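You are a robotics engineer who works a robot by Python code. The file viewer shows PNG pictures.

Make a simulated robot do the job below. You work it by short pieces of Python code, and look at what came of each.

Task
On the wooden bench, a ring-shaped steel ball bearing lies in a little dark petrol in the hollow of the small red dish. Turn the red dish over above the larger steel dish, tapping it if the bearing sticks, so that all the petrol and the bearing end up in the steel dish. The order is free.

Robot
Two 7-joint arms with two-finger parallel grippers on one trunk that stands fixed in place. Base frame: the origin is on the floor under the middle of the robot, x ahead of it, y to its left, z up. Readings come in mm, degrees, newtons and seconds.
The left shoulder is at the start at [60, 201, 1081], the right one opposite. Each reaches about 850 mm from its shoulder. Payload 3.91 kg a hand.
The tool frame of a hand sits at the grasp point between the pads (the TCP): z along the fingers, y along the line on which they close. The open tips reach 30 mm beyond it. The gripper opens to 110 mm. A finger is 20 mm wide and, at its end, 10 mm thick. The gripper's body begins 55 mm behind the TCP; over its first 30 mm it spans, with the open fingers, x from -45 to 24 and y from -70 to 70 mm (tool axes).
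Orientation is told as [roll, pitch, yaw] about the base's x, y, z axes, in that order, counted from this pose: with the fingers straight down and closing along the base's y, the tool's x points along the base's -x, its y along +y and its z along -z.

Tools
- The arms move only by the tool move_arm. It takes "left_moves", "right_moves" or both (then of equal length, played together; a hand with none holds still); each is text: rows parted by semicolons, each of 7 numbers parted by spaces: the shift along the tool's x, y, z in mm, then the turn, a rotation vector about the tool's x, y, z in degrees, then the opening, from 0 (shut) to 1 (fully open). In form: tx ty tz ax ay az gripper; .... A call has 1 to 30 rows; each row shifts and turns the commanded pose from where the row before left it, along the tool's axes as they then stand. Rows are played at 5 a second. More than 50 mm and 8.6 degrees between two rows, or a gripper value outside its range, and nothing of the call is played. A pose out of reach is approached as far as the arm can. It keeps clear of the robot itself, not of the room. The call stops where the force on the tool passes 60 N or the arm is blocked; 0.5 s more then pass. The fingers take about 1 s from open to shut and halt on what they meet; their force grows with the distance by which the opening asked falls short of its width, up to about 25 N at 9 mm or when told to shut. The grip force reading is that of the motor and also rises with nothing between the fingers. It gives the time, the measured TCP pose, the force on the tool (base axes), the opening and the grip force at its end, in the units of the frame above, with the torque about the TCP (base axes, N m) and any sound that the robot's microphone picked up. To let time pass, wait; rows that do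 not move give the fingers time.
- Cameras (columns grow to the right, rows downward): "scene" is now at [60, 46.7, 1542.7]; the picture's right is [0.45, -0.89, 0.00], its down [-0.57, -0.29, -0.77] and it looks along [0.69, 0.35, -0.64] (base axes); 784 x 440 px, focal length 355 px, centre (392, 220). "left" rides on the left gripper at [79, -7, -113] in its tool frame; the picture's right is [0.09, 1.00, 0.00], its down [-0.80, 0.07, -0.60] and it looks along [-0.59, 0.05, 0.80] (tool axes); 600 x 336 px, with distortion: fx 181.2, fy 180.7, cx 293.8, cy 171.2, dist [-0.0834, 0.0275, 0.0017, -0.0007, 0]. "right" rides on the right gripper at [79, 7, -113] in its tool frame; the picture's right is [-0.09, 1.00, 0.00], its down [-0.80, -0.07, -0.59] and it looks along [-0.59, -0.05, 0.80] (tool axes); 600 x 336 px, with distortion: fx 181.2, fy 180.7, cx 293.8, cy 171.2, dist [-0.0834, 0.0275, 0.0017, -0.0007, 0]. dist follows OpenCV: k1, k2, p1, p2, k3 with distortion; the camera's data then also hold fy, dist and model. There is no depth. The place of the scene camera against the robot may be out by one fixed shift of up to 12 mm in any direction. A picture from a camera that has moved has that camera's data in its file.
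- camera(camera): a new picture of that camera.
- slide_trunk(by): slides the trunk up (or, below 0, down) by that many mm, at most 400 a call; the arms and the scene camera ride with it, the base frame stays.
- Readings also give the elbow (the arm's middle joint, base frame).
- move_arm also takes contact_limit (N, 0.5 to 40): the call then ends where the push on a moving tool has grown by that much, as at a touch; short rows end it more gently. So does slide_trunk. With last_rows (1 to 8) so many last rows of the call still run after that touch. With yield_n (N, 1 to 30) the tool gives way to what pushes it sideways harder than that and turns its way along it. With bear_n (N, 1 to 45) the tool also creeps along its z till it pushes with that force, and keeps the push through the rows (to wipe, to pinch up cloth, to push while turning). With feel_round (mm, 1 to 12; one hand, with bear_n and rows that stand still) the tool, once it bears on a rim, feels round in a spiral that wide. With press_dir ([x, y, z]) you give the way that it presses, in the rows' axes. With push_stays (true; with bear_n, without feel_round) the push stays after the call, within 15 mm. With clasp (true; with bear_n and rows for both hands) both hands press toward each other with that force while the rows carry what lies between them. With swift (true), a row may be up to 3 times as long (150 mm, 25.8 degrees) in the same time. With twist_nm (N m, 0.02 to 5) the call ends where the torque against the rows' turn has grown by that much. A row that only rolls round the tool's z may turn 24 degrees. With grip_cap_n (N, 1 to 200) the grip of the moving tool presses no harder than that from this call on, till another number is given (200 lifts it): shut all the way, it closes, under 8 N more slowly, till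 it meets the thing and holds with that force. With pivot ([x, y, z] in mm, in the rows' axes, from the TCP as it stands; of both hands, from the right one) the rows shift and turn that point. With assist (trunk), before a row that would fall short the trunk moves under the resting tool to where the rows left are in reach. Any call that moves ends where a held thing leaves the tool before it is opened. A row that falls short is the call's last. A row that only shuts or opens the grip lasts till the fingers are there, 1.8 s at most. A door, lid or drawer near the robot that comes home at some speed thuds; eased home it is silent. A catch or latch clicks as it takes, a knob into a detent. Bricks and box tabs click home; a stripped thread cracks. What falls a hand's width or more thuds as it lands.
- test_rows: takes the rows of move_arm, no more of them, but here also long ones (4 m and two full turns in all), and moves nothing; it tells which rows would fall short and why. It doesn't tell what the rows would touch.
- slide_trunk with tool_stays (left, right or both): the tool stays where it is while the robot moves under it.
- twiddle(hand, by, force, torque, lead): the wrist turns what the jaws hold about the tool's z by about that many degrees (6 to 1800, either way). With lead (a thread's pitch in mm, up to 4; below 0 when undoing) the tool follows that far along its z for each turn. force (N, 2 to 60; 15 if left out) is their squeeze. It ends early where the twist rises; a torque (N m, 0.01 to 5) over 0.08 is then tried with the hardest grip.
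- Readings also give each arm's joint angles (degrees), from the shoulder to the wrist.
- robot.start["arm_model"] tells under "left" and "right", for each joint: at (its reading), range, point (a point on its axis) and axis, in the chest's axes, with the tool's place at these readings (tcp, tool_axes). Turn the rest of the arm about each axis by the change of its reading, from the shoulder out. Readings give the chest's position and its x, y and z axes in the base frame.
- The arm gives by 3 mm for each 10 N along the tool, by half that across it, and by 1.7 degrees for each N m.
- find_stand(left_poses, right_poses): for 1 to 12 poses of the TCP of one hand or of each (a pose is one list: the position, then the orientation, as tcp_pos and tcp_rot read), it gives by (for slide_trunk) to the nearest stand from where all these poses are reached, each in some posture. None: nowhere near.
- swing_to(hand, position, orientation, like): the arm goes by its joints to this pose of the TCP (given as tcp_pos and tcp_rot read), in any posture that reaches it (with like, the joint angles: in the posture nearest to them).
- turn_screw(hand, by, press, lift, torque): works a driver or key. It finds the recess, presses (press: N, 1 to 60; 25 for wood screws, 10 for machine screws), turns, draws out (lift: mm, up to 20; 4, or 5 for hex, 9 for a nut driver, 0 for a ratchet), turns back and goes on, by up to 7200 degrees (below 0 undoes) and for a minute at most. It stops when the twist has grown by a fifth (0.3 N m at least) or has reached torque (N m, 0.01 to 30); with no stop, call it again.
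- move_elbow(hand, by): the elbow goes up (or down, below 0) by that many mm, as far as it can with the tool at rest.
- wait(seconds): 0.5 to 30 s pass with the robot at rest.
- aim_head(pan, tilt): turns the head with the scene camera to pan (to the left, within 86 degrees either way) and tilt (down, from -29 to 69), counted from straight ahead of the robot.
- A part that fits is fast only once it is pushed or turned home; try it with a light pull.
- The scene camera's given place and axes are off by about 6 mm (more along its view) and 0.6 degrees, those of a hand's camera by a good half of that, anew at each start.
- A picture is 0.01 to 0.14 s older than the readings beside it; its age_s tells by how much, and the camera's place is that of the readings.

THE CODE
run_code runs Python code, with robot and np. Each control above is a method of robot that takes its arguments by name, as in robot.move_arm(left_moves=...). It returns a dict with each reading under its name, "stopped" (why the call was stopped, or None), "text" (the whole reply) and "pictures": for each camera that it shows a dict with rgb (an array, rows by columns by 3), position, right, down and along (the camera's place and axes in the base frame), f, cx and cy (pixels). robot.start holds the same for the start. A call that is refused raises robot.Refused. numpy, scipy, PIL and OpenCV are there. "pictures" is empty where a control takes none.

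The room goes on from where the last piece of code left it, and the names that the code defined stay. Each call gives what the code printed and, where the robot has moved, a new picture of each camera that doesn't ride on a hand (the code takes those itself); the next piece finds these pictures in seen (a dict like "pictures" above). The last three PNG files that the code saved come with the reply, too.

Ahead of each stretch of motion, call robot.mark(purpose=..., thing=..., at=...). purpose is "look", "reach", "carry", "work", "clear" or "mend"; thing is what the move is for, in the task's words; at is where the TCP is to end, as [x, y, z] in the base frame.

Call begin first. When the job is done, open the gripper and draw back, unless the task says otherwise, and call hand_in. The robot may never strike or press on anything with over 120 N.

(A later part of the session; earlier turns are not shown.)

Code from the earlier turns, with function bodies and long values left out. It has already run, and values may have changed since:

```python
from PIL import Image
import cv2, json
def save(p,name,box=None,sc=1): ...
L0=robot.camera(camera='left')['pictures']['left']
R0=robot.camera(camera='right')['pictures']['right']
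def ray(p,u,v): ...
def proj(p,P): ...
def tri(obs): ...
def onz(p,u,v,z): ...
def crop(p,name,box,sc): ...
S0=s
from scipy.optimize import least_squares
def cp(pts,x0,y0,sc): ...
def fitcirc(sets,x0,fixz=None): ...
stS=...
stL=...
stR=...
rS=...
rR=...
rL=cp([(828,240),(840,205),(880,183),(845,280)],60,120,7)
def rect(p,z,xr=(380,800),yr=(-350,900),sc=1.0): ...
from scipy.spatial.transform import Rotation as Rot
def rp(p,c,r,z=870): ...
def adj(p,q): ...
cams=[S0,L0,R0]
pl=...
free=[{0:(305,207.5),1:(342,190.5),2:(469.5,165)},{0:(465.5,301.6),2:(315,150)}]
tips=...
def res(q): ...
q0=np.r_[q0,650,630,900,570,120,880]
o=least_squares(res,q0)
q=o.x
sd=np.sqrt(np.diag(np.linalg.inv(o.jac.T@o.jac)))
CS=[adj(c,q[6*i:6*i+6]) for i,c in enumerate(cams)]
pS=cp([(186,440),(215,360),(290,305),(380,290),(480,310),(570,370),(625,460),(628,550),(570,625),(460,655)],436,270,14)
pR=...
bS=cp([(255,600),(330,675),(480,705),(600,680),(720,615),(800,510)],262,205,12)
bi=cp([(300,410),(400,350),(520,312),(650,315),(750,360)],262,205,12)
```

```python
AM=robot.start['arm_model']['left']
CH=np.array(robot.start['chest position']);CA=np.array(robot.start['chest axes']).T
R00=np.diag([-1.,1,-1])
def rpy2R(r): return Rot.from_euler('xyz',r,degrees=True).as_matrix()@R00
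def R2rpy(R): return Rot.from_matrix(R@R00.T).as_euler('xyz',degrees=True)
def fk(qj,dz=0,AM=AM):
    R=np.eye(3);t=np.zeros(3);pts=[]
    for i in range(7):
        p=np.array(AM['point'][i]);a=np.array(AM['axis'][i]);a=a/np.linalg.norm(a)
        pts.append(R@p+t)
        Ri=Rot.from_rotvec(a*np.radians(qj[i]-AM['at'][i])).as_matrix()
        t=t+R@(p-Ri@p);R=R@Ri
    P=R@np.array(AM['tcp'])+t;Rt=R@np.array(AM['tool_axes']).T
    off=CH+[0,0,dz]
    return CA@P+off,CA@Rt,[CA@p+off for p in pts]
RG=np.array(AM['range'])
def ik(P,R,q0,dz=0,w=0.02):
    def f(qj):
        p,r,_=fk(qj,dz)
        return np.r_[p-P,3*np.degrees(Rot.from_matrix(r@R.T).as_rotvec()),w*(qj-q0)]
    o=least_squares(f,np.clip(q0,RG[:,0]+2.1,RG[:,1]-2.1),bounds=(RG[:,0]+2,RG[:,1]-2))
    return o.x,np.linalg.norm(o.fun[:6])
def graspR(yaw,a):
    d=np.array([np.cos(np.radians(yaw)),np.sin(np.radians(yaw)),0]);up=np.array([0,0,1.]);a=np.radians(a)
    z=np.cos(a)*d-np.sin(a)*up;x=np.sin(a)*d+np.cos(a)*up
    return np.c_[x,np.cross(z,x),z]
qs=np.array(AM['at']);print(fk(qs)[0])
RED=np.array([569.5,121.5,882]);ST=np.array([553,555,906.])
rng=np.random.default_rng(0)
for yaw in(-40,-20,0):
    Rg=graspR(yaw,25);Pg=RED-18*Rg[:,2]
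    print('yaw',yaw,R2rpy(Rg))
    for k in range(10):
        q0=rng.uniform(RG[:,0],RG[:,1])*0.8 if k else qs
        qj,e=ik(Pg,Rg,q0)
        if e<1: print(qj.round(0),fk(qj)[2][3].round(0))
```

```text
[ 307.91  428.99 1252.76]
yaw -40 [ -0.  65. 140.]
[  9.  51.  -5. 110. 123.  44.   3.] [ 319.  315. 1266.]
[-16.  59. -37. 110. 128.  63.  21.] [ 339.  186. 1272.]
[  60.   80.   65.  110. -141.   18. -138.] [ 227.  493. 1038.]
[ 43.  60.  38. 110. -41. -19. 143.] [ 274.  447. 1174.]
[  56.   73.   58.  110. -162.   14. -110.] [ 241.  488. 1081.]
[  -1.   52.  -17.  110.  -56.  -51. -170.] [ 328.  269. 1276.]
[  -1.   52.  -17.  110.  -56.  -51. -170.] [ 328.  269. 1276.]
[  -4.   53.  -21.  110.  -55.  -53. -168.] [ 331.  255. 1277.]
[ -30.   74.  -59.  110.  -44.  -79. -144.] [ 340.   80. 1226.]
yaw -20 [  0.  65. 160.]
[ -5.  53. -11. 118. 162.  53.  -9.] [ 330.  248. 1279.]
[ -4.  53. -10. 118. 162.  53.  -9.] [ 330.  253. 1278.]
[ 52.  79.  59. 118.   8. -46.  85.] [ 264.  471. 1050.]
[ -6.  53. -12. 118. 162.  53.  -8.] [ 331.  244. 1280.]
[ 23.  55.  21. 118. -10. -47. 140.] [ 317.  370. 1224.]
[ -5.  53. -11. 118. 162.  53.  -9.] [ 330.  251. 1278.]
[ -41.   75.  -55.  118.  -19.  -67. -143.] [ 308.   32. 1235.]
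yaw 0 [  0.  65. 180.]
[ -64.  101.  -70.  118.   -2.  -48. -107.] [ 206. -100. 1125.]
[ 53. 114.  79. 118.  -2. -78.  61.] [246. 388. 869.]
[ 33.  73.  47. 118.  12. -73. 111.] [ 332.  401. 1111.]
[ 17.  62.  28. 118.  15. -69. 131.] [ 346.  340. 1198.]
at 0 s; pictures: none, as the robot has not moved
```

```python
from scipy.spatial.transform import Slerp
def rows_from(P0,R0_,poses,g):
    out=[];P,R=np.array(P0,float),R0_
    for i,(Pn,Rn) in enumerate(poses):
        t=R.T@(Pn-P);rv=np.degrees(Rot.from_matrix(R.T@Rn).as_rotvec())
        gg=g[i] if hasattr(g,'__len__') else g
        out.append(' '.join('%.3f'%v for v in np.r_[t,rv,gg]));P,R=Pn,Rn
    return '; '.join(out)
def interp(Pa,Ra,Pb,Rb,ss):
    sl=Slerp([0,1],Rot.from_matrix([Ra,Rb]))
    return [(Pa+(Pb-Pa)*s,sl(s).as_matrix()) for s in ss]
def ease(n,k=0.25):
    t=(np.arange(n)+.5)/n;v=np.minimum(1,np.minimum(t,1-t)/k);s=np.cumsum(v);return np.minimum(s/s[-1],1)
def uv(yaw): return np.array([np.cos(np.radians(yaw)),np.sin(np.radians(yaw)),0])
UP=np.array([0,0,1.])
YAW=-30;A=25;PSI=35
Rg=graspR(YAW,A);Pg=RED-18*Rg[:,2]
pdir=uv(YAW-PSI);kdir=uv(YAW-PSI+90)
def pourpose(th,lipoff,lipz):
    Rt=Rot.from_rotvec(kdir*np.radians(th)).as_matrix()
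    lip=np.r_[ST[:2],lipz]+lipoff*pdir
    C=lip-48*Rt@pdir
    return C-18*(Rt@Rg)[:,2],Rt@Rg
Ps=np.array(robot.start['left_tcp_pos']);Rs=rpy2R(robot.start['left_tcp_rot'])
Ppre=Pg-100*Rg[:,2]+[0,0,40]
path=interp(Ps,Rs,Ppre,Rg,np.linspace(0,1,11)[1:])+[(Pg,Rg),(Pg+[0,0,70],Rg)]
Pp,_=pourpose(0,-5,950)
path+=interp(Pg+[0,0,70],Rg,Pp,Rg,[.33,.66,1])
for th,lo,lz in((20,-5,935),(40,-5,925),(60,-5,920),(80,-5,920),(100,-8,922),(120,-12,935),(140,-16,965),(160,-20,1010),(175,-22,1045)):
    path.append(pourpose(th,lo,lz))
qj=qs.copy();prev=(Ps,Rs)
for P,R in path:
    for Pi,Ri in interp(*prev,P,R,[.25,.5,.75,1]): qj,e=ik(Pi,Ri,qj)
    prev=(P,R);pts=fk(qj)[2]
    print(P.round(0),qj.round(0),'e%.1f'%e,'elb',pts[3].round(0),'wr',pts[5].round(0),'cam',(P+R@[79,-7,-113]).round(0))
print(robot.test_rows(left_moves=rows_from(Ps,Rs,path,1))['text'])
```

```text
[ 326.  405. 1225.] [ 19.  -3.  -1.  80. -12. 100.  -9.] e0.0 elb [  45.  313. 1400.] wr [ 331.  435. 1427.] cam [ 253.  397. 1342.]
[ 343.  379. 1197.] [20. -0. -2. 84. -3. 96.  4.] e0.0 elb [  58.  317. 1399.] wr [ 345.  439. 1393.] cam [ 276.  373. 1317.]
[ 360.  354. 1169.] [21.  1. -3. 89.  5. 90. 15.] e0.0 elb [  68.  321. 1397.] wr [ 353.  441. 1354.] cam [ 299.  351. 1292.]
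[ 376.  328. 1140.] [22.  3. -4. 94. 14. 83. 24.] e0.0 elb [  76.  324. 1396.] wr [ 354.  437. 1312.] cam [ 320.  330. 1267.]
[ 393.  303. 1112.] [ 23.   4.  -5. 101.  23.  73.  31.] e0.0 elb [  84.  327. 1394.] wr [ 351.  428. 1269.] cam [ 341.  311. 1240.]
[ 410.  277. 1084.] [ 23.   6.  -5. 109.  34.  63.  36.] e0.0 elb [  93.  331. 1392.] wr [ 344.  412. 1224.] cam [ 360.  292. 1212.]
[ 427.  252. 1056.] [ 23.   9.  -4. 116.  48.  52.  36.] e0.0 elb [ 108.  336. 1388.] wr [ 335.  387. 1179.] cam [ 378.  274. 1183.]
[ 443.  226. 1028.] [ 24.  13.  -1. 123.  69.  42.  29.] e0.0 elb [ 131.  344. 1379.] wr [ 326.  355. 1136.] cam [ 393.  255. 1153.]
[ 460.  200. 1000.] [ 23.  20.   2. 129. 100.  36.  12.] e0.0 elb [ 166.  353. 1365.] wr [ 319.  314. 1096.] cam [ 408.  236. 1123.]
[477. 175. 972.] [ 15.  29.   0. 132. 134.  42.  -5.] e0.0 elb [ 217.  344. 1344.] wr [ 316.  268. 1059.] cam [ 421.  216. 1091.]
[555. 130. 890.] [  9.  51.  -0. 115. 145.  45. -11.] e0.0 elb [ 321.  315. 1265.] wr [394. 223. 976.] cam [ 499.  170. 1009.]
[555. 130. 960.] [  7.  39.   2. 118. 145.  36.  -7.] e0.0 elb [ 273.  317. 1317.] wr [ 394.  223. 1046.] cam [ 499.  170. 1079.]
[543. 289. 959.] [ 29.  34.  -1. 111. 101.  40.  23.] e0.0 elb [ 224.  384. 1315.] wr [ 382.  381. 1046.] cam [ 486.  329. 1078.]
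[530. 447. 958.] [ 40.  37. -10.  90.  77.  58.  44.] e0.0 elb [ 217.  418. 1288.] wr [ 369.  540. 1045.] cam [ 473.  488. 1078.]
[516. 611. 958.] [ 52.  52. -15.  52.  70.  78.  61.] e0.0 elb [ 223.  472. 1204.] wr [ 356.  704. 1044.] cam [ 460.  652. 1077.]
[519. 605. 963.] [ 43.  44. -21.  62.  61.  63.  56.] e0.0 elb [ 232.  435. 1255.] wr [ 375.  663. 1097.] cam [ 482.  606. 1096.]
[525. 594. 970.] [ 29.  38. -29.  71.  50.  47.  56.] e0.0 elb [ 242.  390. 1295.] wr [ 402.  604. 1134.] cam [ 507.  552. 1101.]
[532. 577. 977.] [ 12.  38. -42.  78.  37.  31.  64.] e0.0 elb [ 263.  333. 1318.] wr [ 435.  533. 1152.] cam [ 532.  497. 1089.]
[541. 558. 982.] [ -8.  47. -62.  83.  27.  22.  76.] e0.0 elb [ 306.  249. 1308.] wr [ 469.  460. 1147.] cam [ 556.  447. 1062.]
[549. 542. 981.] [-19.  66. -79.  85.  23.  20.  86.] e0.0 elb [ 351.  155. 1247.] wr [ 499.  396. 1116.] cam [ 572.  411. 1020.]
[555. 528. 984.] [-23.  86. -93.  84.  20.  22.  96.] e0.0 elb [ 370.   85. 1149.] wr [ 523.  346. 1073.] cam [581. 393. 977.]
[560. 519. 999.] [ -23.  103. -105.   82.   16.   27.  104.] e0.0 elb [ 365.   58. 1052.] wr [ 536.  317. 1030.] cam [581. 393. 946.]
[ 562.  515. 1024.] [ -18.  116. -117.   80.    9.   31.  108.] e0.0 elb [350.  64. 975.] wr [538. 313. 995.] cam [572. 412. 932.]
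[ 561.  515. 1043.] [ -16.  116. -114.   79.  -22.   33.  129.] e0.0 elb [352.  71. 971.] wr [532. 326. 970.] cam [561. 437. 929.]
every row is in reach
at 0 s; pictures: scene
```

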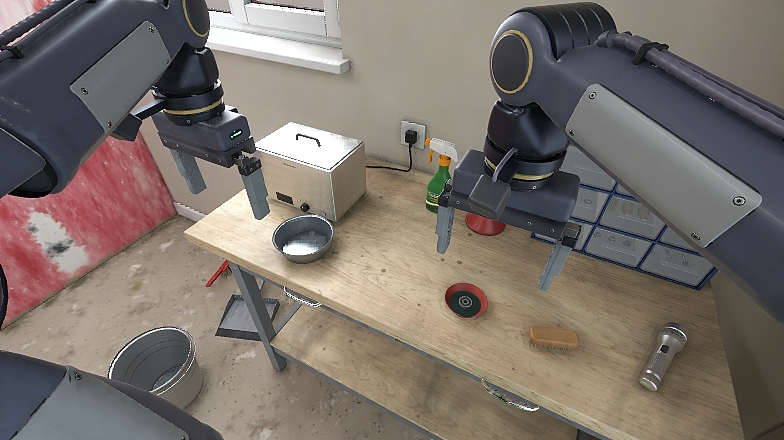

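```python
pour=[pourpose(*a) for a in ((0,-5,950),(20,-5,935),(40,-5,925),(60,-5,920),(80,-5,920),(100,-8,922),(120,-12,935),(140,-16,965),(160,-20,1010),(175,-22,1045))]
def sim(qj,prev,path,dz=0,show=1):
    for n,(P,R) in enumerate(path):
        for Pi,Ri in interp(*prev,P,R,[.33,.66,1]): qj,e=ik(Pi,Ri,qj,dz)
        prev=(P,R);pts=fk(qj,dz)[2]
        if show and (n%show==0 or n==len(path)-1): print(P.round(0),qj.round(0),'e%.1f'%e,'elb',pts[3].round(0),'wr',pts[5].round(0))
    return qj
for q0 in([43,60,38,110,150,30,-60],[56,73,58,110,-20,-30,90],[56,73,58,110,160,30,-90],[60,100,75,110,0,-50,70]):
    qj,e=ik(Pg,Rg,np.array(q0,float));print('start',qj.round(0),e.round(1),fk(qj)[2][3].round(0))
    sim(qj,(Pg,Rg),path[11:14]+pour,show=2)
```

```text
start [ 39.  59.  36. 115. 162.  31. -52.] 0.0 [ 287.  433. 1179.]
[555. 130. 960.] [ 31.  44.  32. 118. 162.  27. -38.] e0.0 elb [ 262.  400. 1266.] wr [ 394.  223. 1046.]
[530. 447. 958.] [62. 39. 23. 90. 59. 44. 51.] e0.0 elb [ 158.  469. 1264.] wr [ 369.  540. 1045.]
[519. 605. 963.] [58. 43.  8. 62. 39. 55. 65.] e0.0 elb [ 182.  470. 1248.] wr [ 375.  663. 1097.]
[532. 577. 977.] [ 26.  33. -19.  78.   8.  27.  83.] e0.0 elb [ 226.  374. 1320.] wr [ 435.  533. 1152.]
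[549. 542. 981.] [-17.  58. -68.  85. -11.  19. 113.] e0.0 elb [ 334.  187. 1278.] wr [ 500.  396. 1116.]
[560. 519. 999.] [-24.  93. -92.  82. -17.  27. 128.] e0.0 elb [ 369.   67. 1110.] wr [ 536.  317. 1030.]
[ 561.  515. 1043.] [ -17.  114. -110.   79.  -29.   35.  134.] e0.0 elb [356.  69. 986.] wr [532. 326. 970.]
start [ 51.  70.  52. 115.   0. -29.  97.] 0.0 [ 262.  472. 1108.]
[555. 130. 960.] [ 48.  56.  55. 118.  11. -26.  99.] e0.0 elb [ 250.  462. 1185.] wr [ 394.  223. 1046.]
[530. 447. 958.] [86. 57. 67. 90.  1. 29. 90.] e0.0 elb [  79.  531. 1159.] wr [ 369.  540. 1045.]
[519. 605. 963.] [ 79.  53.  57.  62. -10.  50.  90.] e0.0 elb [ 110.  521. 1181.] wr [ 375.  663. 1097.]
[532. 577. 977.] [ 55.  34.  27.  78. -41.  33. 117.] e0.0 elb [ 171.  443. 1290.] wr [ 435.  533. 1152.]
[549. 542. 981.] [ 22.  38.   1.  85. -89.  49. 156.] e0.0 elb [ 253.  366. 1305.] wr [ 500.  396. 1116.]
[560. 519. 999.] [   8.   53.  -11.   82. -107.   77.  159.] e0.0 elb [ 327.  307. 1261.] wr [ 536.  317. 1030.]
[ 561.  515. 1043.] [   3.   62.  -25.   79. -119.   93.  152.] e0.0 elb [ 359.  271. 1223.] wr [532. 326. 970.]
start [ 39.  59.  36. 115. 162.  31. -52.] 0.0 [ 286.  434. 1179.]
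[555. 130. 960.] [ 31.  44.  32. 118. 162.  27. -38.] e0.0 elb [ 262.  400. 1266.] wr [ 394.  223. 1046.]
[530. 447. 958.] [62. 39. 23. 90. 59. 44. 51.] e0.0 elb [ 158.  469. 1264.] wr [ 369.  540. 1045.]
[519. 605. 963.] [58. 43.  8. 62. 39. 55. 65.] e0.0 elb [ 182.  470. 1248.] wr [ 375.  663. 1097.]
[532. 577. 977.] [ 26.  33. -19.  78.   8.  27.  83.] e0.0 elb [ 226.  374. 1320.] wr [ 435.  533. 1152.]
[549. 542. 981.] [-17.  58. -68.  85. -11.  19. 113.] e0.0 elb [ 334.  187. 1278.] wr [ 500.  396. 1116.]
[560. 519. 999.] [-24.  93. -92.  82. -17.  27. 128.] e0.0 elb [ 369.   67. 1110.] wr [ 536.  317. 1030.]
[ 561.  515. 1043.] [ -17.  114. -110.   79.  -29.   35.  134.] e0.0 elb [356.  69. 986.] wr [532. 326. 970.]
start [ 59.  82.  65. 115.  19. -32.  65.] 0.0 [ 235.  486. 1024.]
[555. 130. 960.] [ 56.  70.  70. 118.  31. -32.  66.] e0.0 elb [ 239.  489. 1097.] wr [ 394.  223. 1046.]
[530. 447. 958.] [80. 48. 52. 90. 29. 32. 69.] e0.0 elb [ 105.  512. 1209.] wr [ 369.  540. 1045.]
[519. 605. 963.] [72. 47. 36. 62. 13. 50. 78.] e0.0 elb [ 138.  501. 1219.] wr [ 375.  663. 1097.]
[532. 577. 977.] [ 41.  32.   6.  78. -19.  28. 102.] e0.0 elb [ 196.  411. 1310.] wr [ 435.  533. 1152.]
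[549. 542. 981.] [ -4.  44. -41.  85. -62.  30. 149.] e0.0 elb [ 295.  269. 1315.] wr [ 500.  396. 1116.]
[560. 519. 999.] [-16.  67. -55.  82. -77.  50. 160.] e0.0 elb [ 358.  166. 1237.] wr [ 536.  317. 1030.]
[ 561.  515. 1043.] [-16.  81. -66.  79. -87.  65. 158.] e0.0 elb [ 381.  132. 1162.] wr [532. 326. 970.]
at 0 s; pictures: none, as the robot has not moved
```

```python
def pose(r): return np.array(r['left_tcp_pos'],float),rpy2R(r['left_tcp_rot'])
def brief(r):
    print({k:v for k,v in r.items() if k.startswith('left') or k in('stopped','time_s','chest position')})
    print([l for l in r['text'].split('\n') if not l.startswith(('left_','right_','chest','trunk','head','time'))])
cmd=(Ps,Rs)
def go(poses,g,**kw):
    global cmd,last
    last=robot.move_arm(left_moves=rows_from(*cmd,poses,g),**kw)
    cmd=poses[-1] if not last['stopped'] else pose(last)
    brief(last);print('err',(pose(last)[0]-poses[-1][0]).round(1),np.degrees(Rot.from_matrix(pose(last)[1]@poses[-1][1].T).as_rotvec()).round(2))
    return last
robot.mark(purpose='reach',thing='small red dish',at=[float(v) for v in Pg.round(0)])
go(interp(Ps,Rs,Ppre,Rg,ease(24,0.18)),1)
L1=robot.camera(camera='left')['pictures']['left'];T1=pose(last)
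save(L1,'l.png',None,2)
```

```text
{'stopped': None, 'time_s': 5.2, 'left_tcp_pos': [476.9, 175.7, 971.5], 'left_tcp_rot': [0.2, 64.9, 150.1], 'left_wrist_force': [-0.2, -0.8, -0.6], 'left_wrist_torque': [-0.02, 0.03, -0.01], 'left_gripper_width': 110.1, 'left_grasp_force': 0.0, 'left_joint angles': [17.3, 28.8, 2.2, 132.3, 134.6, 41.3, -5.7], 'left_elbow': [217.4, 351.6, 1342.8], "left joints allow a turn about the tool's z of": [190.0, -220.0], 'chest position': [2.1, 1.8, 1080.6]}
["left joints allow a turn about the tool's z of: [190.0, -220.0]"]
err [ 0.   0.7 -0.4] [-0.02  0.13 -0.08]
at 5 s; pictures: scene, l.png
```

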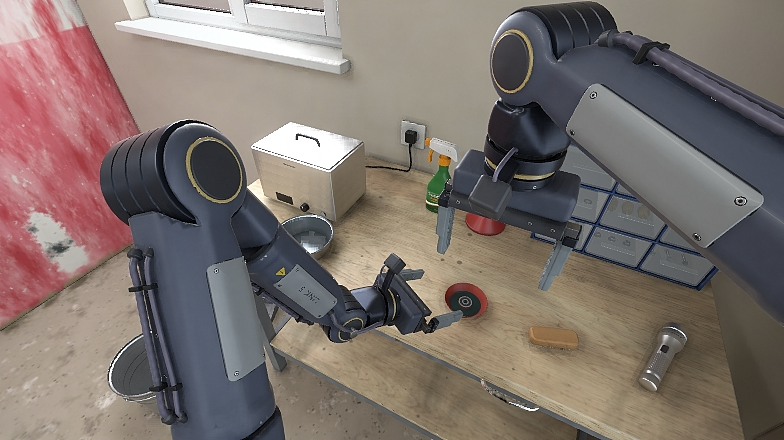

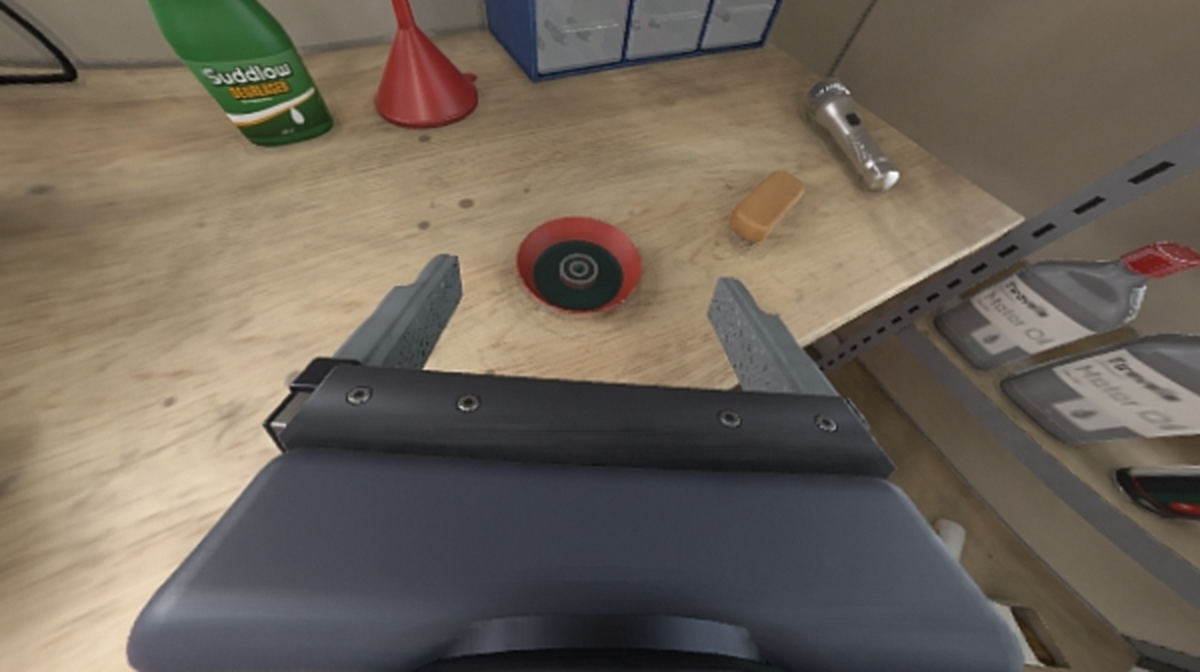

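```python
S1=seen['scene']
crop(L1,'a.png',(200,85,385,205),7)
Image.fromarray(np.vstack([rect(p,860,(420,900),(-350,500),1.3) for p in (CS[0],L1)])).save('b.png')
crop(S1,'c.png',(330,240,500,350),7)
```

```text
at 5 s; pictures: a.png, b.png, c.png
```

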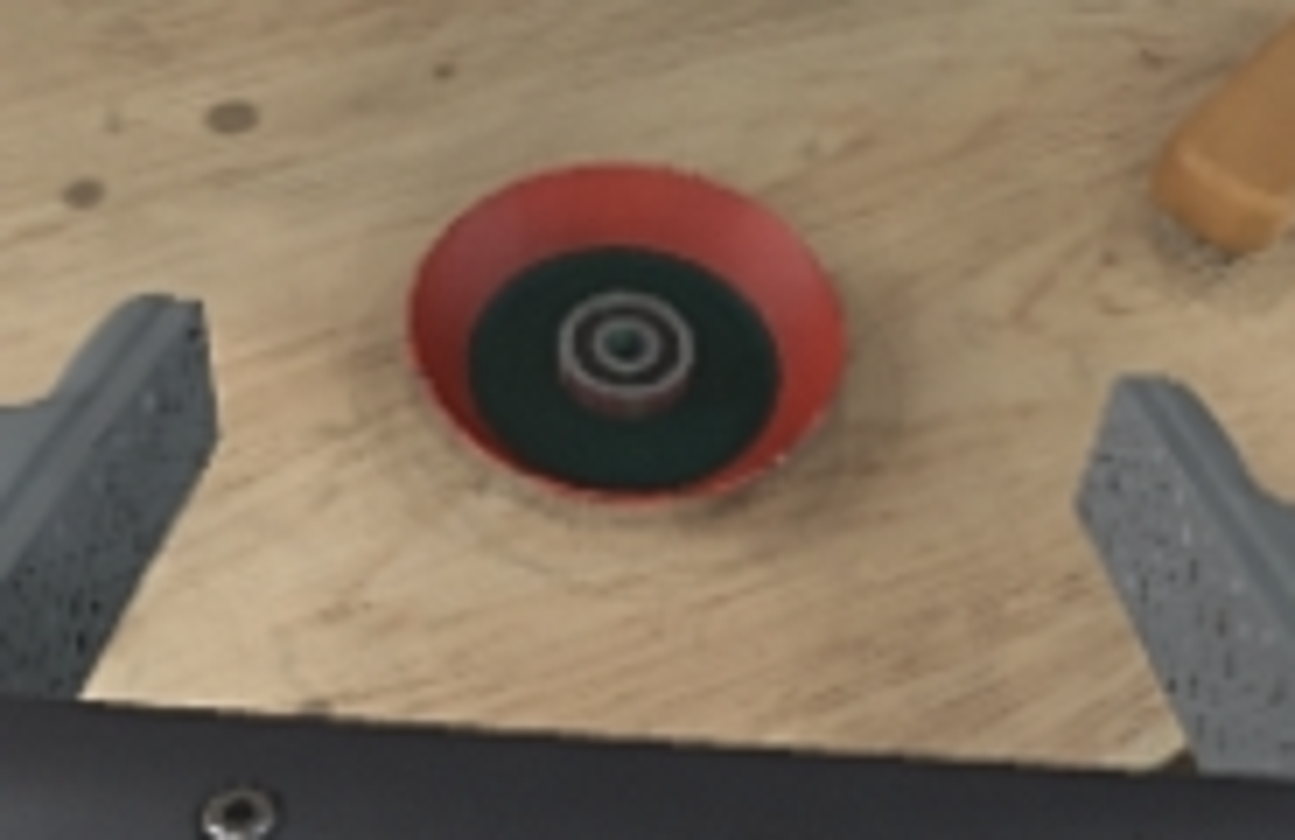

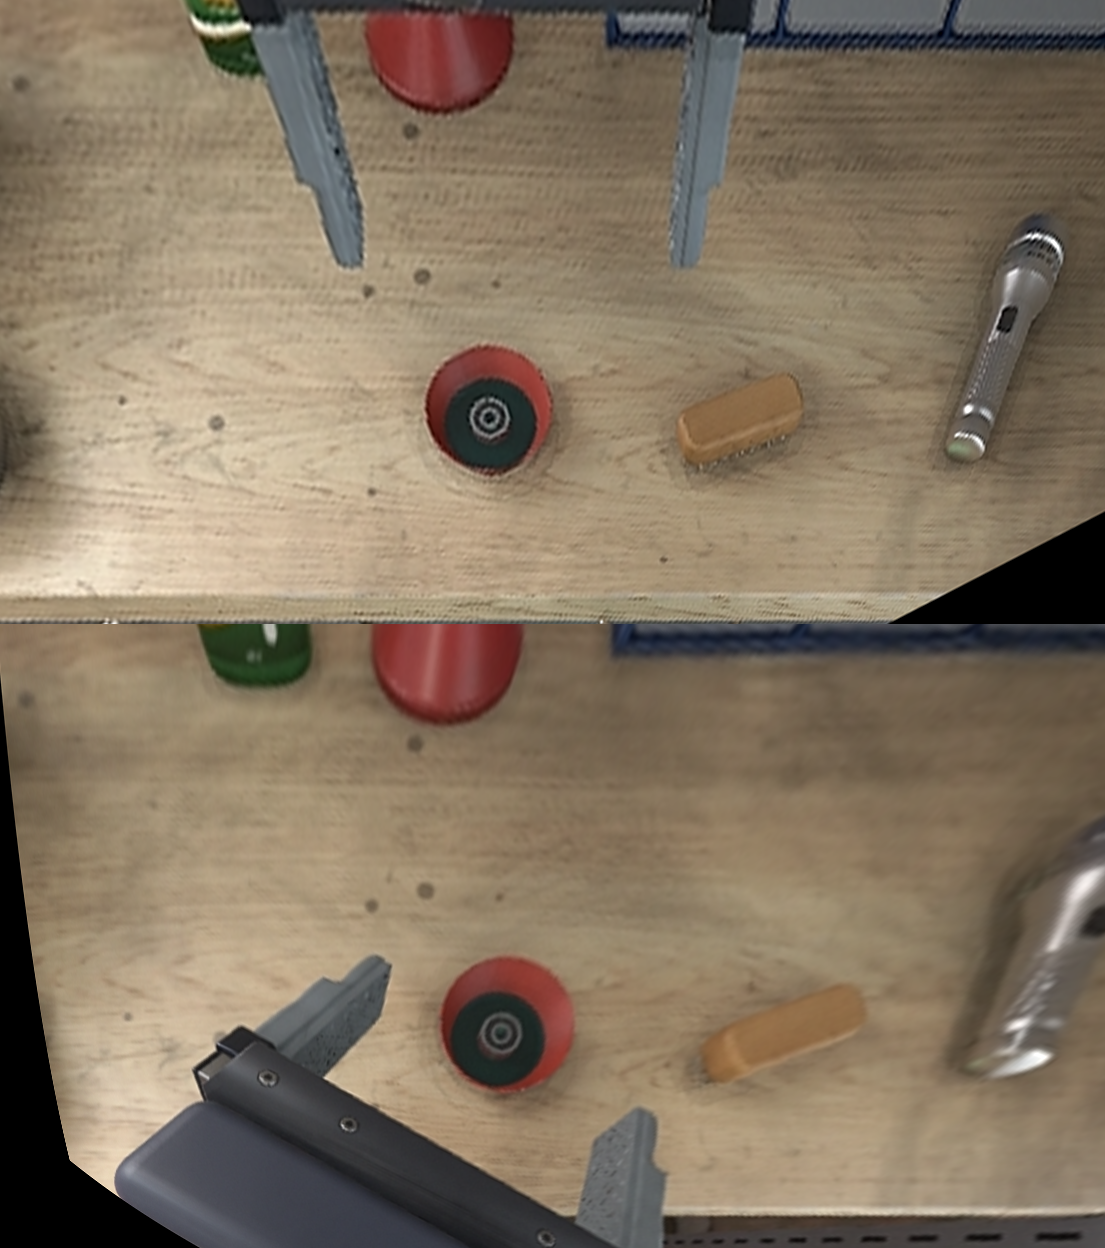

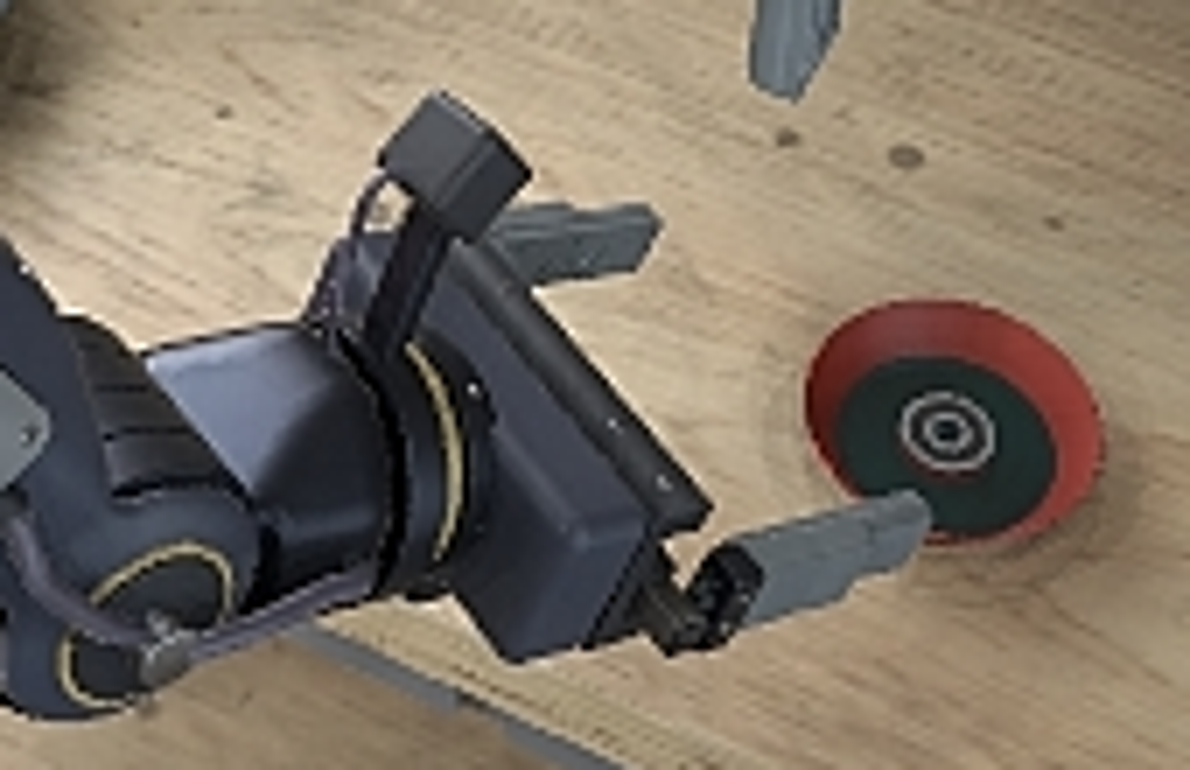

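```python
def adjc(p,q):
    B=np.c_[p['right'],p['down'],p['along']]
    return adj(p,np.r_[B@q[:3],B@q[3:6]])
def rp2(p,c,r): return tuple(proj(p,[900-r/1.3,500-c/1.3,860])[0])
c1=lambda x,y:(200+x/7,85+y/7)
pl2=[dict(o) for o in pl]
pl2[1][3]=rp2(L1,128,1016.5-624);pl2[2][3]=c1(232,117);pl2[3][3]=c1(83,193);pl2[6][3]=c1(443,71)
pl2+=[{0:rp2(CS[0],410.5,131),3:rp2(L1,415,744-624)},{0:rp2(CS[0],21,83),3:rp2(L1,27,700-624)}]
free2=[dict(o) for o in free];free2[1][3]=c1(626,345)
rL1=[c1(*a) for a in[(407,320),(430,255),(490,195),(560,167),(630,162),(710,178),(790,225),(838,290),(848,350),(825,420),(770,470),(700,500),(630,507),(550,492),(480,450),(425,390)]]
ftips=[([10,-55,30],c1(202,302)),([-10,-55,30],c1(219,437)),([10,55,30],c1(1117,378)),([-10,55,30],c1(1077,505))]
for P,u in ftips: print(proj(L1,T1[0]+T1[1]@P),u)
def bundle(views,pl,free,redsets,extra=None):
    def mk(q): return [adj(S0,q[:6]),adjc(L0,q[6:12]),adjc(R0,q[12:18])]+[adjc(v,q[6:12]) for v in views]
    def res(q):
        cs=mk(q)
        r=list(q[0:3]/8)+list(q[3:6]/0.5)+list(q[6:9]/2.5)+list(q[9:12]/0.3)+list(q[12:15]/2.5)+list(q[15:18]/0.3)
        zb=q[18];k=27
        for o in pl:
            P=[q[k],q[k+1],zb];k+=2
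            for i,u in o.items(): r+=list((proj(cs[i],P)[0]-u)/0.5)
        for o in free:
            P=q[k:k+3];k+=3
            for i,u in o.items(): r+=list((proj(cs[i],P)[0]-u)/0.5)
        for P,u in tips: r+=list((proj(cs[0],P)[0]-u)/2)
        for P,u in ftips: r+=list((proj(cs[3],T1[0]+T1[1]@P)[0]-u)/1.2)
        for c,sets in((q[19:23],[(0,stS,2),(1,stL,2),(2,stR,2)]),(q[23:27],redsets)):
            for i,pts,sg in sets:
                for u,v in pts:
                    X=onz(cs[i],u,v,c[2]);r.append((np.hypot(X[0]-c[0],X[1]-c[1])-c[3])/sg)
        return np.array(r)
    q0=np.r_[np.zeros(18),859,553,555,906,78,570,120,882,48]
    for o in pl: q0=np.r_[q0,onz(CS[0],*o[0],859)[:2]]
    q0=np.r_[q0,650,630,900,570,120,880]
    o=least_squares(res,q0);q=o.x;sd=np.sqrt(np.diag(np.linalg.inv(o.jac.T@o.jac)))
    print(q[:18].reshape(3,6));print('bench',q[18],sd[18],'steel',q[19:23],sd[19:23],'red',q[23:27],sd[23:27],'free',q[-6:],'rms',np.sqrt(np.mean(o.fun**2)),np.abs(o.fun).max())
    return q,mk(q)
qcal,CS2=bundle([L1],pl2,free2,[(0,rS,1.5),(1,rL,3),(2,rR,1.5),(3,rL1,0.8)])
for P,u in ftips: print(proj(CS2[3],T1[0]+T1[1]@P),u)
```

```text
[[229.5 131.5]] (228.85714285714286, 128.14285714285714)
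[[231.93 151.69]] (231.28571428571428, 147.42857142857144)
[[355.72 141.85]] (359.57142857142856, 139.0)
[[349.77 160.69]] (353.8571428571429, 157.14285714285714)
[[ 2.19  3.62 -9.82 -0.94  0.81  0.07]
 [-1.4   1.55  3.49 -0.46  0.05  0.04]
 [-0.53  0.1   1.85  0.13 -0.18 -0.02]]
bench 850.553223644721 2.2078804921882056 steel [559.17 556.21 900.05  78.72] [2.07 1.61 2.68 0.49] red [579.02 118.79 870.77  48.67] [1.43 0.87 1.97 0.35] free [662.91 634.53 884.23 578.26 119.83 862.94] rms 0.5345222101244058 1.88535510713674
[[229.42 127.28]] (228.85714285714286, 128.14285714285714)
[[231.94 148.13]] (231.28571428571428, 147.42857142857144)
[[358.55 137.94]] (359.57142857142856, 139.0)
[[352.26 157.34]] (353.8571428571429, 157.14285714285714)
at 5 s; pictures: none, as the robot has not moved
```

```python
RED=np.array([579,118.8,870.8]);ST=np.array([559.2,556.2,900.]);ZB=850.5;RR=48.7
Pg=RED-18*Rg[:,2]
def pourR(th,h0,beta,psi=35):
    R0_=graspR(h0,A);k=uv(h0-psi+90);p=uv(h0-psi)
    Rt=Rot.from_rotvec(k*np.radians(th)).as_matrix();z=(Rt@R0_)[:,2]
    dh=np.degrees(np.arctan2(z[1],z[0]))-h0
    Rz=Rot.from_euler('z',-(1-beta)*dh,degrees=True).as_matrix()
    return Rz@Rt@R0_,Rz@Rt@p,Rz@p
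def pp(th,lo,lz,h0,beta):
    R,pl_,ph=pourR(th,h0,beta)
    C=np.r_[ST[:2],lz]+lo*ph-RR*pl_
    return C-18*R[:,2],R
tab=((0,-5,944),(20,-5,929),(40,-5,919),(60,-5,914),(80,-5,914),(100,-8,916),(120,-12,929),(140,-16,959),(160,-20,1004),(175,-22,1039))
qn=np.array(last['left_joint angles'])
qg=sim(qn,cmd,[(Pg,Rg),(Pg+[0,0,70],Rg)],show=0)
for h0,beta in((-30,0),(-30,.3),(-20,0),(-20,.25),(-30,.5)):
    print(h0,beta)
    po=[pp(*t,h0,beta) for t in tab]
    q1=sim(qg,(Pg+[0,0,70],Rg),interp(Pg+[0,0,70],Rg,*po[0],[.33,.66,1]),show=0)
    sim(q1,po[0],po,show=1)
```

```text
-30 0
[522. 613. 952.] [ 52.  53. -14.  50.  69.  77.  62.] e0.0 elb [ 226.  474. 1196.] wr [ 361.  706. 1038.]
[533. 612. 957.] [ 45.  51. -21.  48.  58.  73.  58.] e0.0 elb [ 246.  449. 1219.] wr [ 398.  689. 1091.]
[550. 604. 965.] [ 38.  51. -26.  44.  47.  72.  46.] e0.0 elb [ 267.  427. 1226.] wr [ 444.  665. 1129.]
[566. 586. 972.] [ 34.  50. -25.  43.  38.  71.  18.] e0.0 elb [ 276.  414. 1233.] wr [ 473.  640. 1147.]
[561. 568. 976.] [ 37.  46. -17.  52.  38.  65. -20.] e0.0 elb [ 255.  419. 1253.] wr [ 456.  629. 1141.]
[547. 563. 976.] [ 46.  43.  -5.  60.  45.  62. -55.] e0.0 elb [ 221.  443. 1256.] wr [ 413.  640. 1111.]
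[533. 563. 979.] [ 57.  44.   5.  64.  56.  65. -83.] e0.0 elb [ 190.  471. 1240.] wr [ 373.  656. 1067.]
[522. 564. 993.] [  65.   48.   14.   65.   66.   72. -104.] e0.0 elb [ 167.  495. 1213.] wr [ 347.  666. 1024.]
[ 518.  564. 1018.] [  70.   53.   22.   64.   73.   79. -120.] e0.0 elb [ 153.  511. 1183.] wr [342. 666. 989.]
[ 518.  563. 1037.] [  72.   58.   27.   63.   78.   85. -131.] e0.0 elb [ 151.  519. 1157.] wr [352. 659. 964.]
-30 0.3
[522. 613. 952.] [ 52.  53. -14.  50.  69.  77.  62.] e0.0 elb [ 226.  474. 1196.] wr [ 361.  706. 1038.]
[530. 610. 957.] [ 44.  49. -21.  52.  59.  70.  57.] e0.0 elb [ 243.  446. 1228.] wr [ 392.  682. 1091.]
[544. 602. 965.] [ 36.  47. -26.  53.  48.  64.  49.] e0.0 elb [ 260.  417. 1249.] wr [ 430.  649. 1129.]
[557. 587. 972.] [ 30.  44. -27.  57.  39.  56.  28.] e0.0 elb [ 264.  396. 1268.] wr [ 453.  612. 1147.]
[556. 568. 976.] [ 31.  38. -19.  70.  38.  42.  -3.] e0.0 elb [ 237.  393. 1296.] wr [ 435.  579. 1141.]
[545. 556. 976.] [ 46.  32.   3.  84.  53.  25. -46.] e0.0 elb [ 186.  422. 1305.] wr [ 391.  555. 1111.]
[533. 548. 979.] [  66.   34.   25.   94.   97.   23. -114.] e0.0 elb [ 138.  461. 1284.] wr [ 349.  538. 1067.]
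[524. 543. 993.] [  69.   37.   24.   99.  116.   44. -147.] e0.0 elb [ 135.  474. 1268.] wr [ 322.  528. 1024.]
[ 521.  540. 1018.] [  71.   43.   25.   99.  119.   62. -164.] e0.0 elb [ 136.  491. 1240.] wr [318. 526. 989.]
[ 521.  539. 1037.] [  61.   45.   13.   95.  123.   81. -170.] e0.0 elb [ 177.  482. 1231.] wr [330. 528. 964.]
-20 0
[513. 606. 952.] [ 51.  46. -13.  66.  76.  66.  56.] e0.0 elb [ 213.  462. 1234.] wr [ 338.  669. 1038.]
[523. 606. 957.] [ 43.  44. -21.  62.  62.  61.  57.] e0.0 elb [ 234.  435. 1254.] wr [ 377.  659. 1091.]
[542. 602. 965.] [ 35.  46. -26.  55.  48.  61.  50.] e0.0 elb [ 257.  414. 1256.] wr [ 427.  644. 1129.]
[560. 587. 972.] [ 32.  46. -25.  52.  38.  62.  24.] e0.0 elb [ 267.  404. 1256.] wr [ 460.  624. 1147.]
[559. 569. 976.] [ 35.  42. -16.  60.  37.  55. -14.] e0.0 elb [ 244.  411. 1273.] wr [ 445.  610. 1141.]
[546. 561. 976.] [ 46.  38.  -2.  69.  47.  50. -52.] e0.0 elb [ 205.  436. 1277.] wr [ 401.  613. 1111.]
[532. 559. 979.] [ 60.  40.  11.  75.  62.  51. -87.] e0.0 elb [ 170.  466. 1261.] wr [ 358.  622. 1067.]
[522. 558. 993.] [  69.   44.   20.   78.   73.   59. -112.] e0.0 elb [ 144.  492. 1234.] wr [ 331.  627. 1024.]
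[ 517.  557. 1018.] [  74.   50.   27.   77.   81.   69. -131.] e0.0 elb [ 130.  510. 1201.] wr [327. 626. 989.]
[ 518.  556. 1037.] [  76.   55.   32.   75.   84.   76. -144.] e0.0 elb [ 129.  520. 1172.] wr [338. 621. 964.]
-20 0.25
[513. 606. 952.] [ 51.  46. -13.  66.  76.  66.  56.] e0.0 elb [ 213.  462. 1234.] wr [ 338.  669. 1038.]
[522. 605. 957.] [ 42.  43. -21.  65.  62.  59.  57.] e0.0 elb [ 231.  433. 1260.] wr [ 374.  653. 1091.]
[537. 599. 965.] [ 33.  43. -27.  62.  49.  55.  52.] e0.0 elb [ 252.  405. 1271.] wr [ 418.  628. 1129.]
[553. 586. 972.] [ 28.  42. -28.  62.  39.  50.  34.] e0.0 elb [ 260.  388. 1281.] wr [ 447.  598. 1147.]
[555. 568. 976.] [ 29.  36. -19.  73.  37.  37.   3.] e0.0 elb [ 235.  388. 1303.] wr [ 433.  566. 1141.]
[545. 555. 976.] [ 49.  32.   9.  86.  50.  18. -41.] e0.0 elb [ 177.  426. 1306.] wr [ 392.  540. 1111.]
[534. 546. 979.] [ 89.  50.  67.  97.  34.  -7. -69.] e0.0 elb [  66.  521. 1194.] wr [ 351.  522. 1067.]
[525. 540. 993.] [ 98.  74.  86. 102.   8. -13. -80.] e0.0 elb [  16.  536. 1056.] wr [ 325.  511. 1024.]
[ 522.  537. 1018.] [ 98.  96.  99. 101. -12.  -8. -92.] e0.0 elb [ 14. 504. 935.] wr [321. 508. 989.]
[ 523.  536. 1037.] [  93.  111.  111.   98.  -24.    3. -103.] e0.0 elb [ 45. 455. 857.] wr [333. 510. 964.]
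-30 0.5
[522. 613. 952.] [ 52.  53. -14.  50.  69.  77.  62.] e0.0 elb [ 226.  474. 1196.] wr [ 361.  706. 1038.]
[529. 610. 957.] [ 44.  48. -21.  55.  59.  68.  57.] e0.0 elb [ 241.  443. 1234.] wr [ 389.  678. 1091.]
[540. 601. 965.] [ 34.  44. -27.  58.  48.  59.  51.] e0.0 elb [ 256.  410. 1262.] wr [ 423.  637. 1129.]
[551. 586. 972.] [ 26.  41. -29.  64.  39.  48.  36.] e0.0 elb [ 260.  382. 1286.] wr [ 445.  591. 1147.]
[553. 567. 976.] [ 24.  35. -24.  77.  36.  29.  14.] e0.0 elb [ 238.  370. 1314.] wr [ 434.  542. 1141.]
[546. 551. 976.] [ 44.  30.   8.  92.  31.   0. -10.] e0.0 elb [ 182.  413. 1316.] wr [ 402.  496. 1111.]
[538. 539. 979.] [ 62.  34.  32. 103.   3. -27.  -6.] e0.0 elb [ 148.  456. 1286.] wr [ 371.  461. 1067.]
[532. 530. 993.] [ 65.  39.  33. 109. -13. -51.  -8.] e0.0 elb [ 151.  474. 1261.] wr [ 351.  439. 1024.]
[ 530.  526. 1018.] [ 64.  44.  31. 108. -25. -70. -14.] e0.0 elb [ 163.  485. 1234.] wr [348. 435. 989.]
[ 531.  526. 1037.] [ 63.  49.  28. 104. -33. -82. -20.] e0.0 elb [ 176.  491. 1213.] wr [358. 443. 964.]
at 5 s; pictures: none, as the robot has not moved
```

```python
robot.mark(purpose='reach',thing='small red dish',at=[float(v) for v in Pg.round(0)])
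P2=Pg-42*Rg[:,2]+[0,0,3]
go(interp(*cmd,P2,Rg,ease(6,0.35)),1)
L2=robot.camera(camera='left')['pictures']['left'];T2=pose(last)
crop(L2,'a.png',(200,85,385,205),7)
```

```text
{'stopped': None, 'time_s': 7.5, 'left_tcp_pos': [530.2, 145.0, 898.8], 'left_tcp_rot': [0.1, 64.9, 150.0], 'left_wrist_force': [-0.6, -0.3, 0.0], 'left_wrist_torque': [-0.02, -0.02, 0.01], 'left_gripper_width': 110.1, 'left_grasp_force': 0.0, 'left_joint angles': [13.6, 47.6, 1.6, 120.2, 142.7, 45.8, -13.2], 'left_elbow': [301.8, 336.7, 1274.6], "left joints allow a turn about the tool's z of": [120.0, -230.0], 'chest position': [1.8, 1.4, 1079.9]}
["left joints allow a turn about the tool's z of: [120.0, -230.0]"]
err [-1.7 -1.  -0.4] [ 0.01  0.11 -0.09]
at 8 s; pictures: scene, a.png
```

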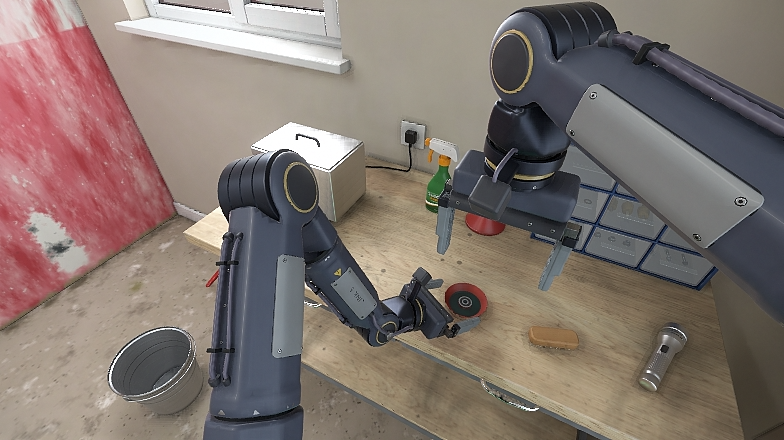

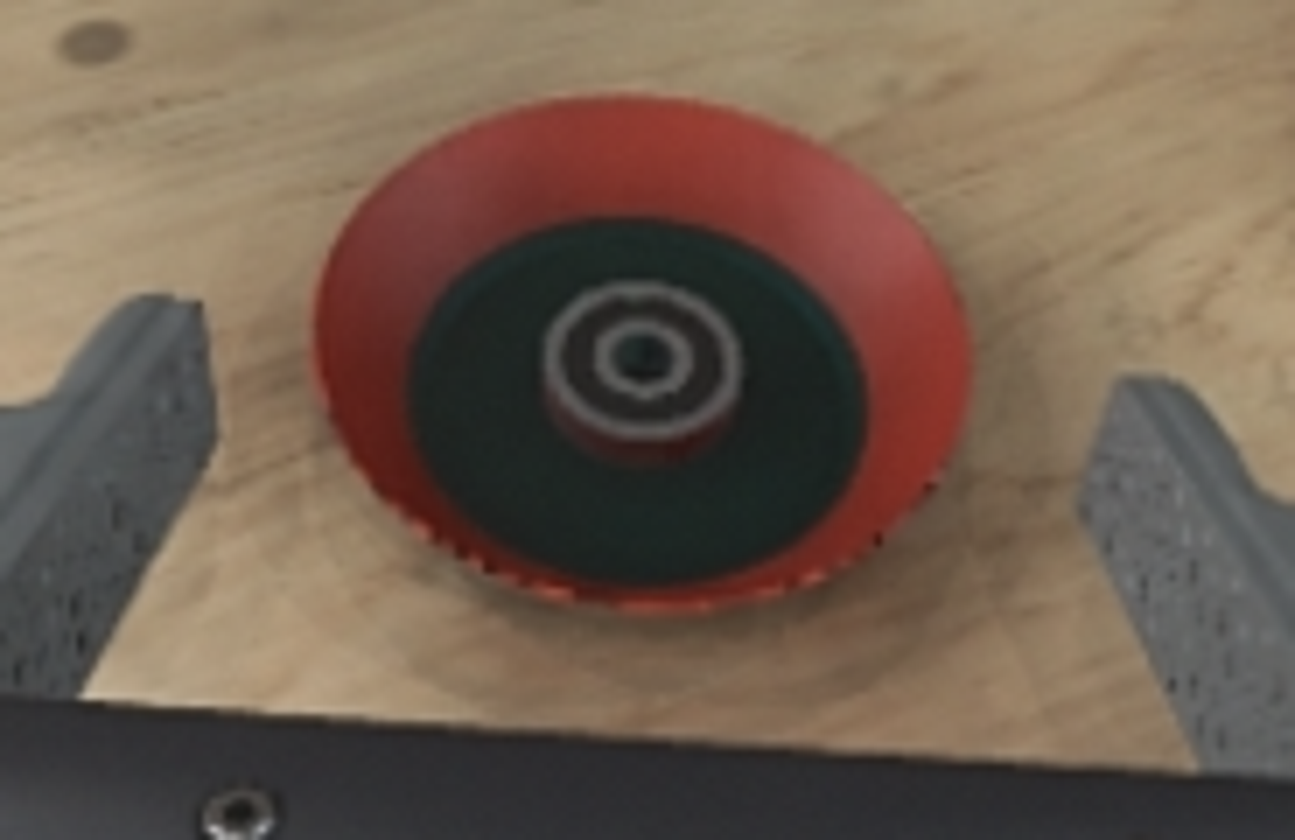

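```python
rL2=[c1(*a) for a in[(312,330),(330,255),(385,185),(470,125),(560,98),(630,92),(720,105),(820,152),(905,225),(958,305),(974,375),(950,465),(880,545),(790,593),(660,617),(560,602),(470,565),(390,500),(335,420)]]
def knot(p,P,w=9):
    u,v=proj(p,P)[0];x0,y0=int(u)-w,int(v)-w
    g=p['rgb'][y0:y0+2*w+1,x0:x0+2*w+1].astype(float).mean(2)
    m=np.clip(np.median(g)-g-0.45*(np.median(g)-g.min()),0,None)
    yy,xx=np.mgrid[:g.shape[0],:g.shape[1]]
    return (x0+0.5+(m*xx).sum()/m.sum(),y0+0.5+(m*yy).sum()/m.sum())
c2=adjc(L2,qcal[6:12])
pl3=[dict(o) for o in pl2]
for i in(2,3,6,8):
    P=np.r_[qcal[27+2*i:29+2*i],qcal[18]]
    u=knot(c2,P,8 if i in(2,3) else 5);print(i,proj(c2,P),u);pl3[i][4]=u
free3=[dict(o) for o in free2];free3[1][4]=c1(643,357)
qcal3,CS3=bundle([L1,L2],pl3,free3,[(0,rS,1.5),(1,rL,3),(2,rR,1.5),(3,rL1,0.7),(4,rL2,0.5)])
for P,u in ftips: print(proj(CS3[3],T1[0]+T1[1]@P),u)
print('in tool',T2[1].T@(qcal3[23:26]-T2[0]))
pL2=[c1(*a) for a in[(408,390),(430,320),(500,255),(570,224),(640,216),(730,235),(820,295),(865,380),(860,460),(800,535),(720,575),(640,585),(540,560),(450,490)]]
for z in(851,854,857):print(z,fitcirc([(CS3[4],pL2)],[570,120,0,35],z))
```

```text
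2 [[214.45  89.54]] (np.float64(213.83423699169217), np.float64(91.12964582422387))
3 [[183.1  104.14]] (np.float64(182.54840970021934), np.float64(105.79353521813307))
6 [[256.65  80.99]] (np.float64(255.91207849114116), np.float64(82.80120022861497))
8 [[189.9   48.76]] (np.float64(189.35065217391303), np.float64(43.725))
[[  0.87   4.45 -10.78  -0.84   0.72  -0.18]
 [ -0.85  -1.78   3.78  -1.    -0.07   0.17]
 [ -1.03   0.49   2.4    0.19  -0.18   0.23]]
bench 851.1803377855291 1.737370752823485 steel [561.14 555.87 900.97  78.86] [1.86 1.45 2.46 0.45] red [580.89 118.4  868.08  48.69] [1.06 0.67 1.48 0.29] free [665.36 633.98 885.34 579.16 119.65 861.91] rms 1.036307992314379 5.53215550441756
[[228.78 129.58]] (228.85714285714286, 128.14285714285714)
[[231.49 150.24]] (231.28571428571428, 147.42857142857144)
[[358.47 139.82]] (359.57142857142856, 139.0)
[[352.17 159.07]] (353.8571428571429, 157.14285714285714)
in tool [-3.55 -2.42 64.82]
851 (array([ 581.5,  117.8, -583.4,   36.4]), np.float64(0.35))
854 (array([ 579.6,  119. , -583.3,   35.8]), np.float64(0.35))
857 (array([577.7, 120.3,  -0. ,  35.1]), np.float64(0.34))
at 8 s; pictures: none, as the robot has not moved
```

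```python
pl3[8].pop(4)
qcal3,CS3=bundle([L1,L2],pl3,free3,[(0,rS,1.5),(1,rL,3),(2,rR,1.5),(3,rL1,0.7),(4,rL2,0.5)])
for P,u in ftips: print(proj(CS3[3],T1[0]+T1[1]@P),u)
print('in tool',T2[1].T@(qcal3[23:26]-T2[0]))
for z in(851,854,857):print(z,fitcirc([(CS3[4],pL2)],[570,120,0,35],z))
```

```text
[[ 1.24  3.77 -9.79 -0.83  0.8  -0.18]
 [-0.88 -1.76  3.93 -1.    0.    0.16]
 [-1.15  0.32  2.28  0.16 -0.23  0.24]]
bench 847.9980863656559 1.8280341892116954 steel [562.43 557.06 899.11  79.14] [1.88 1.47 2.49 0.45] red [581.15 117.96 867.49  48.82] [1.06 0.68 1.49 0.3 ] free [667.32 635.75 883.05 579.54 119.15 861.11] rms 0.8918026020098042 4.408005545020885
[[228.53 129.49]] (228.85714285714286, 128.14285714285714)
[[231.25 150.18]] (231.28571428571428, 147.42857142857144)
[[358.35 139.78]] (359.57142857142856, 139.0)
[[352.03 159.04]] (353.8571428571429, 157.14285714285714)
in tool [-3.9  -2.17 65.48]
851 (array([581.4, 117.6,   0. ,  36.4]), np.float64(0.36))
854 (array([579.5, 118.9,  -0.1,  35.7]), np.float64(0.35))
857 (array([577.5, 120.1,  -0. ,  35.1]), np.float64(0.34))
at 8 s; pictures: none, as the robot has not moved
```

```python
CG=np.array([580.8,118.6,871.0]);Pg=CG-16*Rg[:,2]
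robot.mark(purpose='reach',thing='small red dish',at=[float(v) for v in Pg.round(0)])
go(interp(*cmd,Pg,Rg,ease(6,0.3)),1,contact_limit=6)
L3=robot.camera(camera='left')['pictures']['left'];T3=pose(last)
crop(L3,'a.png',(200,85,385,205),7)
crop(robot.camera(camera='scene')['pictures']['scene'],'b.png',(380,250,520,350),8)
```

```text
{'stopped': None, 'time_s': 9.9, 'left_tcp_pos': [567.3, 125.3, 878.6], 'left_tcp_rot': [0.1, 64.9, 150.0], 'left_wrist_force': [0.3, -1.0, 0.3], 'left_wrist_torque': [0.02, -0.01, -0.02], 'left_gripper_width': 110.1, 'left_grasp_force': 0.1, 'left_joint angles': [10.8, 53.9, 2.1, 112.1, 145.3, 43.7, -13.0], 'left_elbow': [328.3, 318.6, 1251.3], "left joints allow a turn about the tool's z of": [90.0, -230.0], 'chest position': [2.0, 1.4, 1079.9]}
["left joints allow a turn about the tool's z of: [90.0, -230.0]"]
err [-0.9 -0.6  0.8] [ 0.01  0.11 -0.09]
at 10 s; pictures: scene, a.png, b.png
```

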